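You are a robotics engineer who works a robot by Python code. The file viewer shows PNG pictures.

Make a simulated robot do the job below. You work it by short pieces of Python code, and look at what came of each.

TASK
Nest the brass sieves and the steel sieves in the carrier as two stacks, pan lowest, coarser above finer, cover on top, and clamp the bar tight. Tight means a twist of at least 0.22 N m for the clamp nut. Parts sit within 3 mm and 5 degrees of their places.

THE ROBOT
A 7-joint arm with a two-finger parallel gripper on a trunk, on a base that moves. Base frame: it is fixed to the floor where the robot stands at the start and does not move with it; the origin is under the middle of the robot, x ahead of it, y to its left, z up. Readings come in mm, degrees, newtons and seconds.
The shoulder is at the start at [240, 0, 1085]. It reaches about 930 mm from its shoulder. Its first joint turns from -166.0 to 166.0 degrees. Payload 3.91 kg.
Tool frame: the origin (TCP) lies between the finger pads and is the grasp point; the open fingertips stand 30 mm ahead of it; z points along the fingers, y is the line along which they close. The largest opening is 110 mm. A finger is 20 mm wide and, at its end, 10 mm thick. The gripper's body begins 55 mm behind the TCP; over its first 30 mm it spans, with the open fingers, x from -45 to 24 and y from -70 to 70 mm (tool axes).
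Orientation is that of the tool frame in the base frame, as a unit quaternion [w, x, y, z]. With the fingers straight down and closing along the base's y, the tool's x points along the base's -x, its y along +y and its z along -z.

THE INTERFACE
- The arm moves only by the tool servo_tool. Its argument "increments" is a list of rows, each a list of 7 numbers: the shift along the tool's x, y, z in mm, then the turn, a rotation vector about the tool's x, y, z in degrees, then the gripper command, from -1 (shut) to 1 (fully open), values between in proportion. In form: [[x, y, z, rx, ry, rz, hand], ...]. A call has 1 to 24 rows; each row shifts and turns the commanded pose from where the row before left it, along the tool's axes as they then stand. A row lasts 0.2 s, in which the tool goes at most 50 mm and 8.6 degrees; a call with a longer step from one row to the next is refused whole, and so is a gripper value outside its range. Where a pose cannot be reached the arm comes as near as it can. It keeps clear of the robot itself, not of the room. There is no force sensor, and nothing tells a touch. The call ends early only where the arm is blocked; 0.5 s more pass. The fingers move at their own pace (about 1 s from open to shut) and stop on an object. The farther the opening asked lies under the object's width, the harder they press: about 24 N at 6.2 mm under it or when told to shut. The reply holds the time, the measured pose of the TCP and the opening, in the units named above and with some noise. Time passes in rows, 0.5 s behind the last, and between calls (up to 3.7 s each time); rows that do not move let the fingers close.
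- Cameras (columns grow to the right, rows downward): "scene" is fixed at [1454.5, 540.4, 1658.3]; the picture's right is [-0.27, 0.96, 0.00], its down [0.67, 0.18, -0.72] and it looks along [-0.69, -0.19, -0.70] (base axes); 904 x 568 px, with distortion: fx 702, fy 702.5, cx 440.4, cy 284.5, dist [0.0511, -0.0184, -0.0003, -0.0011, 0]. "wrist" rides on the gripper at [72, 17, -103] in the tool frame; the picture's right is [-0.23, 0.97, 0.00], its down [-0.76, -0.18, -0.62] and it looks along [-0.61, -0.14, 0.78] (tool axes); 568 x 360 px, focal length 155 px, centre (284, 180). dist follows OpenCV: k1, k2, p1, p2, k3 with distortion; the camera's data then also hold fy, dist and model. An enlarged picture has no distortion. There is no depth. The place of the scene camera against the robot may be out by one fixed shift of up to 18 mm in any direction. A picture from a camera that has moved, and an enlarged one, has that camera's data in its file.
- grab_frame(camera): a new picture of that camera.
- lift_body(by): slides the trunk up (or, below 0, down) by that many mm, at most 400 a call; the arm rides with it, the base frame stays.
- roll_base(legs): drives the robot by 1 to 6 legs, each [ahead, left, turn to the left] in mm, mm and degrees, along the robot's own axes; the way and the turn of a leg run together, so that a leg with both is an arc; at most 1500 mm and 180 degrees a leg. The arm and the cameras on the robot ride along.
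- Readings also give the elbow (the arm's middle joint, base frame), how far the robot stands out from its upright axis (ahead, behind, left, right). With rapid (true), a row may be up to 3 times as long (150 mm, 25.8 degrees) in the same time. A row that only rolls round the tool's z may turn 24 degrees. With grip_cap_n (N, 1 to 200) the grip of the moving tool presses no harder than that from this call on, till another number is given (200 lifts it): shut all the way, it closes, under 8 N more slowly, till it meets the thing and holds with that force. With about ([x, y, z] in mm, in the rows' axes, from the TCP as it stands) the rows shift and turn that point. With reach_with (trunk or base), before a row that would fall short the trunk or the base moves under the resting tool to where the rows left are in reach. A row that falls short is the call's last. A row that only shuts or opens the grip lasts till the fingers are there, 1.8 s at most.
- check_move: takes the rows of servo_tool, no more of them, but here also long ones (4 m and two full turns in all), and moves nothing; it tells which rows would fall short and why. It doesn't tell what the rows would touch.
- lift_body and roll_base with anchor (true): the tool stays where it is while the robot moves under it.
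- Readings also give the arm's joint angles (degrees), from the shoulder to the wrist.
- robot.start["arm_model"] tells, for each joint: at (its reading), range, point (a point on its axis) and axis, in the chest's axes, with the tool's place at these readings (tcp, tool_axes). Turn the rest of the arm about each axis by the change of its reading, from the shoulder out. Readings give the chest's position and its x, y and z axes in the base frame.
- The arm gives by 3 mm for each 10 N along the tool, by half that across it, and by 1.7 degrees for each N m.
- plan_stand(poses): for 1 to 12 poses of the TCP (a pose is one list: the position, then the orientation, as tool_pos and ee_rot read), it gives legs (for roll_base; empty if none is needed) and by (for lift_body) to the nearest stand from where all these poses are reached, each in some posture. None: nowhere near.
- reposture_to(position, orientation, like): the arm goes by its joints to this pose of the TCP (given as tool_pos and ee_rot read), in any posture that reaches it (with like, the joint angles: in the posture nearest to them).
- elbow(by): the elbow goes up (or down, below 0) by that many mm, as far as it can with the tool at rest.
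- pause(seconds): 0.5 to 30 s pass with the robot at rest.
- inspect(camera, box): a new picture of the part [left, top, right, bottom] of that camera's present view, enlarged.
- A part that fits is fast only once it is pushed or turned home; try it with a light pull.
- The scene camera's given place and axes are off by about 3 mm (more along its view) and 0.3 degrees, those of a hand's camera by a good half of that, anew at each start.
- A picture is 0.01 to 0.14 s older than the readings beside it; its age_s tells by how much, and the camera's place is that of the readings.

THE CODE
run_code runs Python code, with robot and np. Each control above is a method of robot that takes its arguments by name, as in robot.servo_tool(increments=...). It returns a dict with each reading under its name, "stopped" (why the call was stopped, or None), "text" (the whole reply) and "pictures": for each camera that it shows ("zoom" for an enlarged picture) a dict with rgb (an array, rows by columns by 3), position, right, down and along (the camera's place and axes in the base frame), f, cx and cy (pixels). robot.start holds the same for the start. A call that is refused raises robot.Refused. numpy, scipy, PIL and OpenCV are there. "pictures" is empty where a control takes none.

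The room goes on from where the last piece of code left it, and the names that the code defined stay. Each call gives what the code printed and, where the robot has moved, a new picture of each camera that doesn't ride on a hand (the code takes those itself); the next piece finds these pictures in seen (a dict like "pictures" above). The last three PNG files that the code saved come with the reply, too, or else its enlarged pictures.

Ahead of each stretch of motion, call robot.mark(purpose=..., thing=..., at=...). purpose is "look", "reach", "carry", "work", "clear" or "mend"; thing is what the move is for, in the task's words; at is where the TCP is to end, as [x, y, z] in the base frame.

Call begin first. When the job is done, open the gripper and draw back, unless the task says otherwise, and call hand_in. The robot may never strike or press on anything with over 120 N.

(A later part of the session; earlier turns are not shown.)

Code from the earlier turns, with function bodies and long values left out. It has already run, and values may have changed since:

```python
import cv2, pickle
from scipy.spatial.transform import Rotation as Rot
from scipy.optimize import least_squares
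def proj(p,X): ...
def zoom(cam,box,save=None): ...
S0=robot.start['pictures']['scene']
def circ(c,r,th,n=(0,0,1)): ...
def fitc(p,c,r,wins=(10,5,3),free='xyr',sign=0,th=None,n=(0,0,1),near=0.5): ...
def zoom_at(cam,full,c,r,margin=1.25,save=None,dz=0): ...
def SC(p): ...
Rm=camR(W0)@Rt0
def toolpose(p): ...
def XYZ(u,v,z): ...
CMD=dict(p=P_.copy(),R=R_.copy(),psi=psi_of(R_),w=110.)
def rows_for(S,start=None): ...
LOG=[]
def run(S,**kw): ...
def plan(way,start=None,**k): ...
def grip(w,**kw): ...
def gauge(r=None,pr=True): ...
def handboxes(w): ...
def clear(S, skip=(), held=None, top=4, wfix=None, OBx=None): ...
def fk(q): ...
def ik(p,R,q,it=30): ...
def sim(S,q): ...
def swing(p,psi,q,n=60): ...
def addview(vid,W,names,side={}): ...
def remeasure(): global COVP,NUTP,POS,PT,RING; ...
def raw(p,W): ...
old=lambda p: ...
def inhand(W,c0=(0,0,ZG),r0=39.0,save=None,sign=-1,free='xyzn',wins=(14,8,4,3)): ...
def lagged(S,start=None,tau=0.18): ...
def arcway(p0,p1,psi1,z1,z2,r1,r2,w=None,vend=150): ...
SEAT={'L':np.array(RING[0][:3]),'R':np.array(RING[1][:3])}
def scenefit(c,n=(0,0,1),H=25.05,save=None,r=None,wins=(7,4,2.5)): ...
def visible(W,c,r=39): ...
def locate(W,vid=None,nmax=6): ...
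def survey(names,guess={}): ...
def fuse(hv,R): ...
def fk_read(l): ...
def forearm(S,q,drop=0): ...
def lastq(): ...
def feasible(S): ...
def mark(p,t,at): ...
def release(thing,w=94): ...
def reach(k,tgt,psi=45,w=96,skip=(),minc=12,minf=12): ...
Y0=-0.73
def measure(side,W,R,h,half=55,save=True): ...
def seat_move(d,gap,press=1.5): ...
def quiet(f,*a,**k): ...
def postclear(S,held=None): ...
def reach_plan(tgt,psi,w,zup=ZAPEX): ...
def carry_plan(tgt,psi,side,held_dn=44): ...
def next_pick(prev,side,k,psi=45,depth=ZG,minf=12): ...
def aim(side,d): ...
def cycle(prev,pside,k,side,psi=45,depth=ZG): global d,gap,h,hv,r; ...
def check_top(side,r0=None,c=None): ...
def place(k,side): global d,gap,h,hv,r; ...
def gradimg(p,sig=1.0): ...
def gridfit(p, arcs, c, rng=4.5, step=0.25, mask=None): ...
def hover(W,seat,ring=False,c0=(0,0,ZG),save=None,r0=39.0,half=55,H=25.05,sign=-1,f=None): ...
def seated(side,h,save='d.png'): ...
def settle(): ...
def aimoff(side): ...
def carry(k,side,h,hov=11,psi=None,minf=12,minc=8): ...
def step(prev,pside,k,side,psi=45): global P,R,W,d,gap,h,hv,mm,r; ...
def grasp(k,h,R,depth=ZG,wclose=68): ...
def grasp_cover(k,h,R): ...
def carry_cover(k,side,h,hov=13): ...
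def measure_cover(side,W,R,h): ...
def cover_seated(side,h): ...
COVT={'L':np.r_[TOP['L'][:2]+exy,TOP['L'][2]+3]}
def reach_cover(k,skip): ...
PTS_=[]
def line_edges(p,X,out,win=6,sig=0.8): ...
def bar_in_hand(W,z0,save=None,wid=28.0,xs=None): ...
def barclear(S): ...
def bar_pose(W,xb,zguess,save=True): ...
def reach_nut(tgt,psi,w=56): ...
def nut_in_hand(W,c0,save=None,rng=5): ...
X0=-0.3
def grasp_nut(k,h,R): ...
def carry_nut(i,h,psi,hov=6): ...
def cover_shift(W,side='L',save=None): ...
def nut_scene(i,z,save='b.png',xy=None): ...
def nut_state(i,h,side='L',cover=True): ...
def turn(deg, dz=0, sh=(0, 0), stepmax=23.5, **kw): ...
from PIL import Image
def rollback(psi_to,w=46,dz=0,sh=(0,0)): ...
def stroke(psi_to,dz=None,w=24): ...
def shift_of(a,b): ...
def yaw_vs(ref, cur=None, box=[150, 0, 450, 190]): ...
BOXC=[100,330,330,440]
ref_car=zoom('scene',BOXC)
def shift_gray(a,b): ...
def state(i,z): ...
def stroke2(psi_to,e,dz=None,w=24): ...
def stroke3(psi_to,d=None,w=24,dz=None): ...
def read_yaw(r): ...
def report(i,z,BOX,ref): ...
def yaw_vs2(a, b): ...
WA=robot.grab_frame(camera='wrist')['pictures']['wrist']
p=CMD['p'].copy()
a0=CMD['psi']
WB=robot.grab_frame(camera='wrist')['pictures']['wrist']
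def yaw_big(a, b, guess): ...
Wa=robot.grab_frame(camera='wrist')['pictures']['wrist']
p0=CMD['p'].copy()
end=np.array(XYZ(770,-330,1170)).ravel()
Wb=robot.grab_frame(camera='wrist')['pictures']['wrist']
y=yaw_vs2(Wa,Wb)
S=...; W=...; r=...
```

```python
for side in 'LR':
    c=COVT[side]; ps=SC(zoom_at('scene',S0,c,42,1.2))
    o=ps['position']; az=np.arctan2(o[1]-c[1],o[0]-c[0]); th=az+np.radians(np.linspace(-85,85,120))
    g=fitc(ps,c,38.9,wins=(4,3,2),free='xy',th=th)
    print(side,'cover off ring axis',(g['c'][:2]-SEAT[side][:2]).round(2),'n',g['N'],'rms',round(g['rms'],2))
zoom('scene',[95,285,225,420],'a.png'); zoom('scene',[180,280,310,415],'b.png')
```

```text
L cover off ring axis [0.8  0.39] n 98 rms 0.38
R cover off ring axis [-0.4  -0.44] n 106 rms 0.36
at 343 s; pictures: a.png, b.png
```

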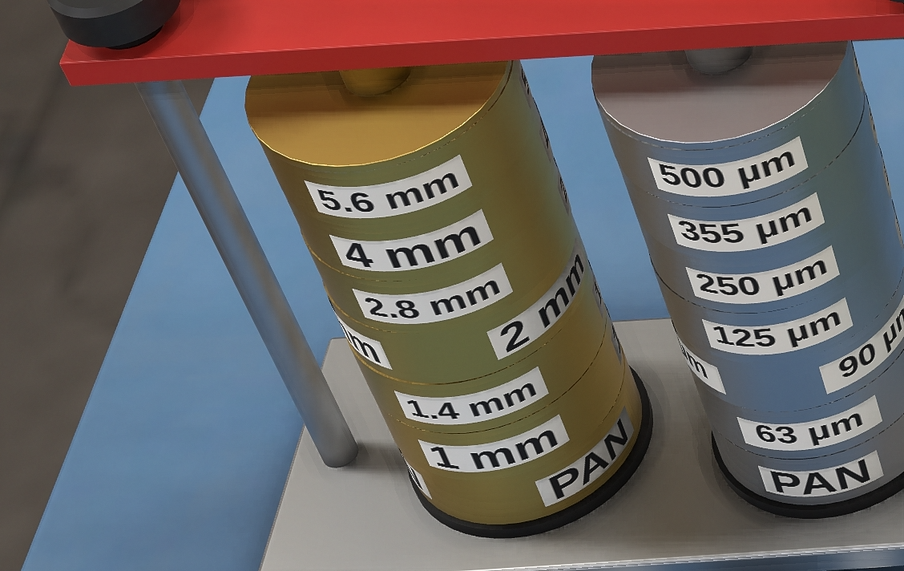

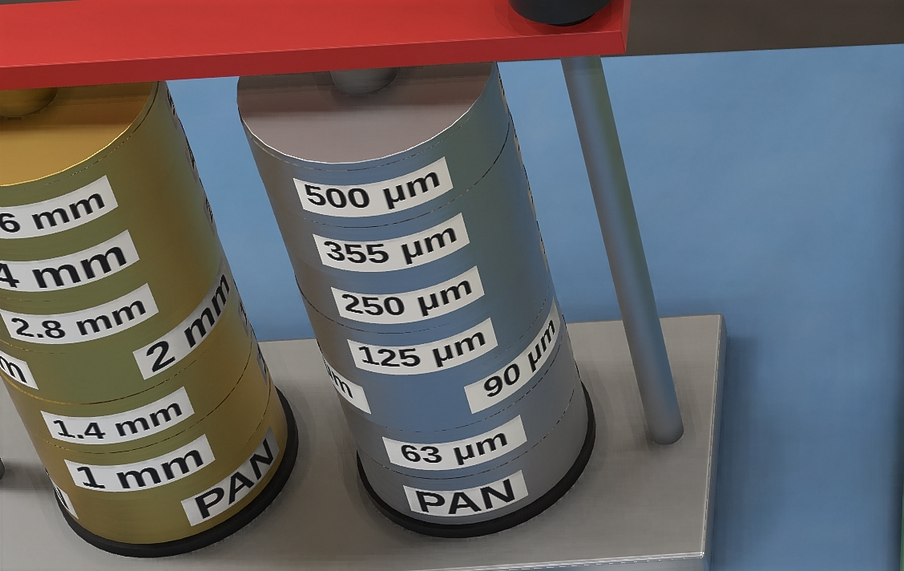

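Request:
hand_in()

```text
Handed in.
```

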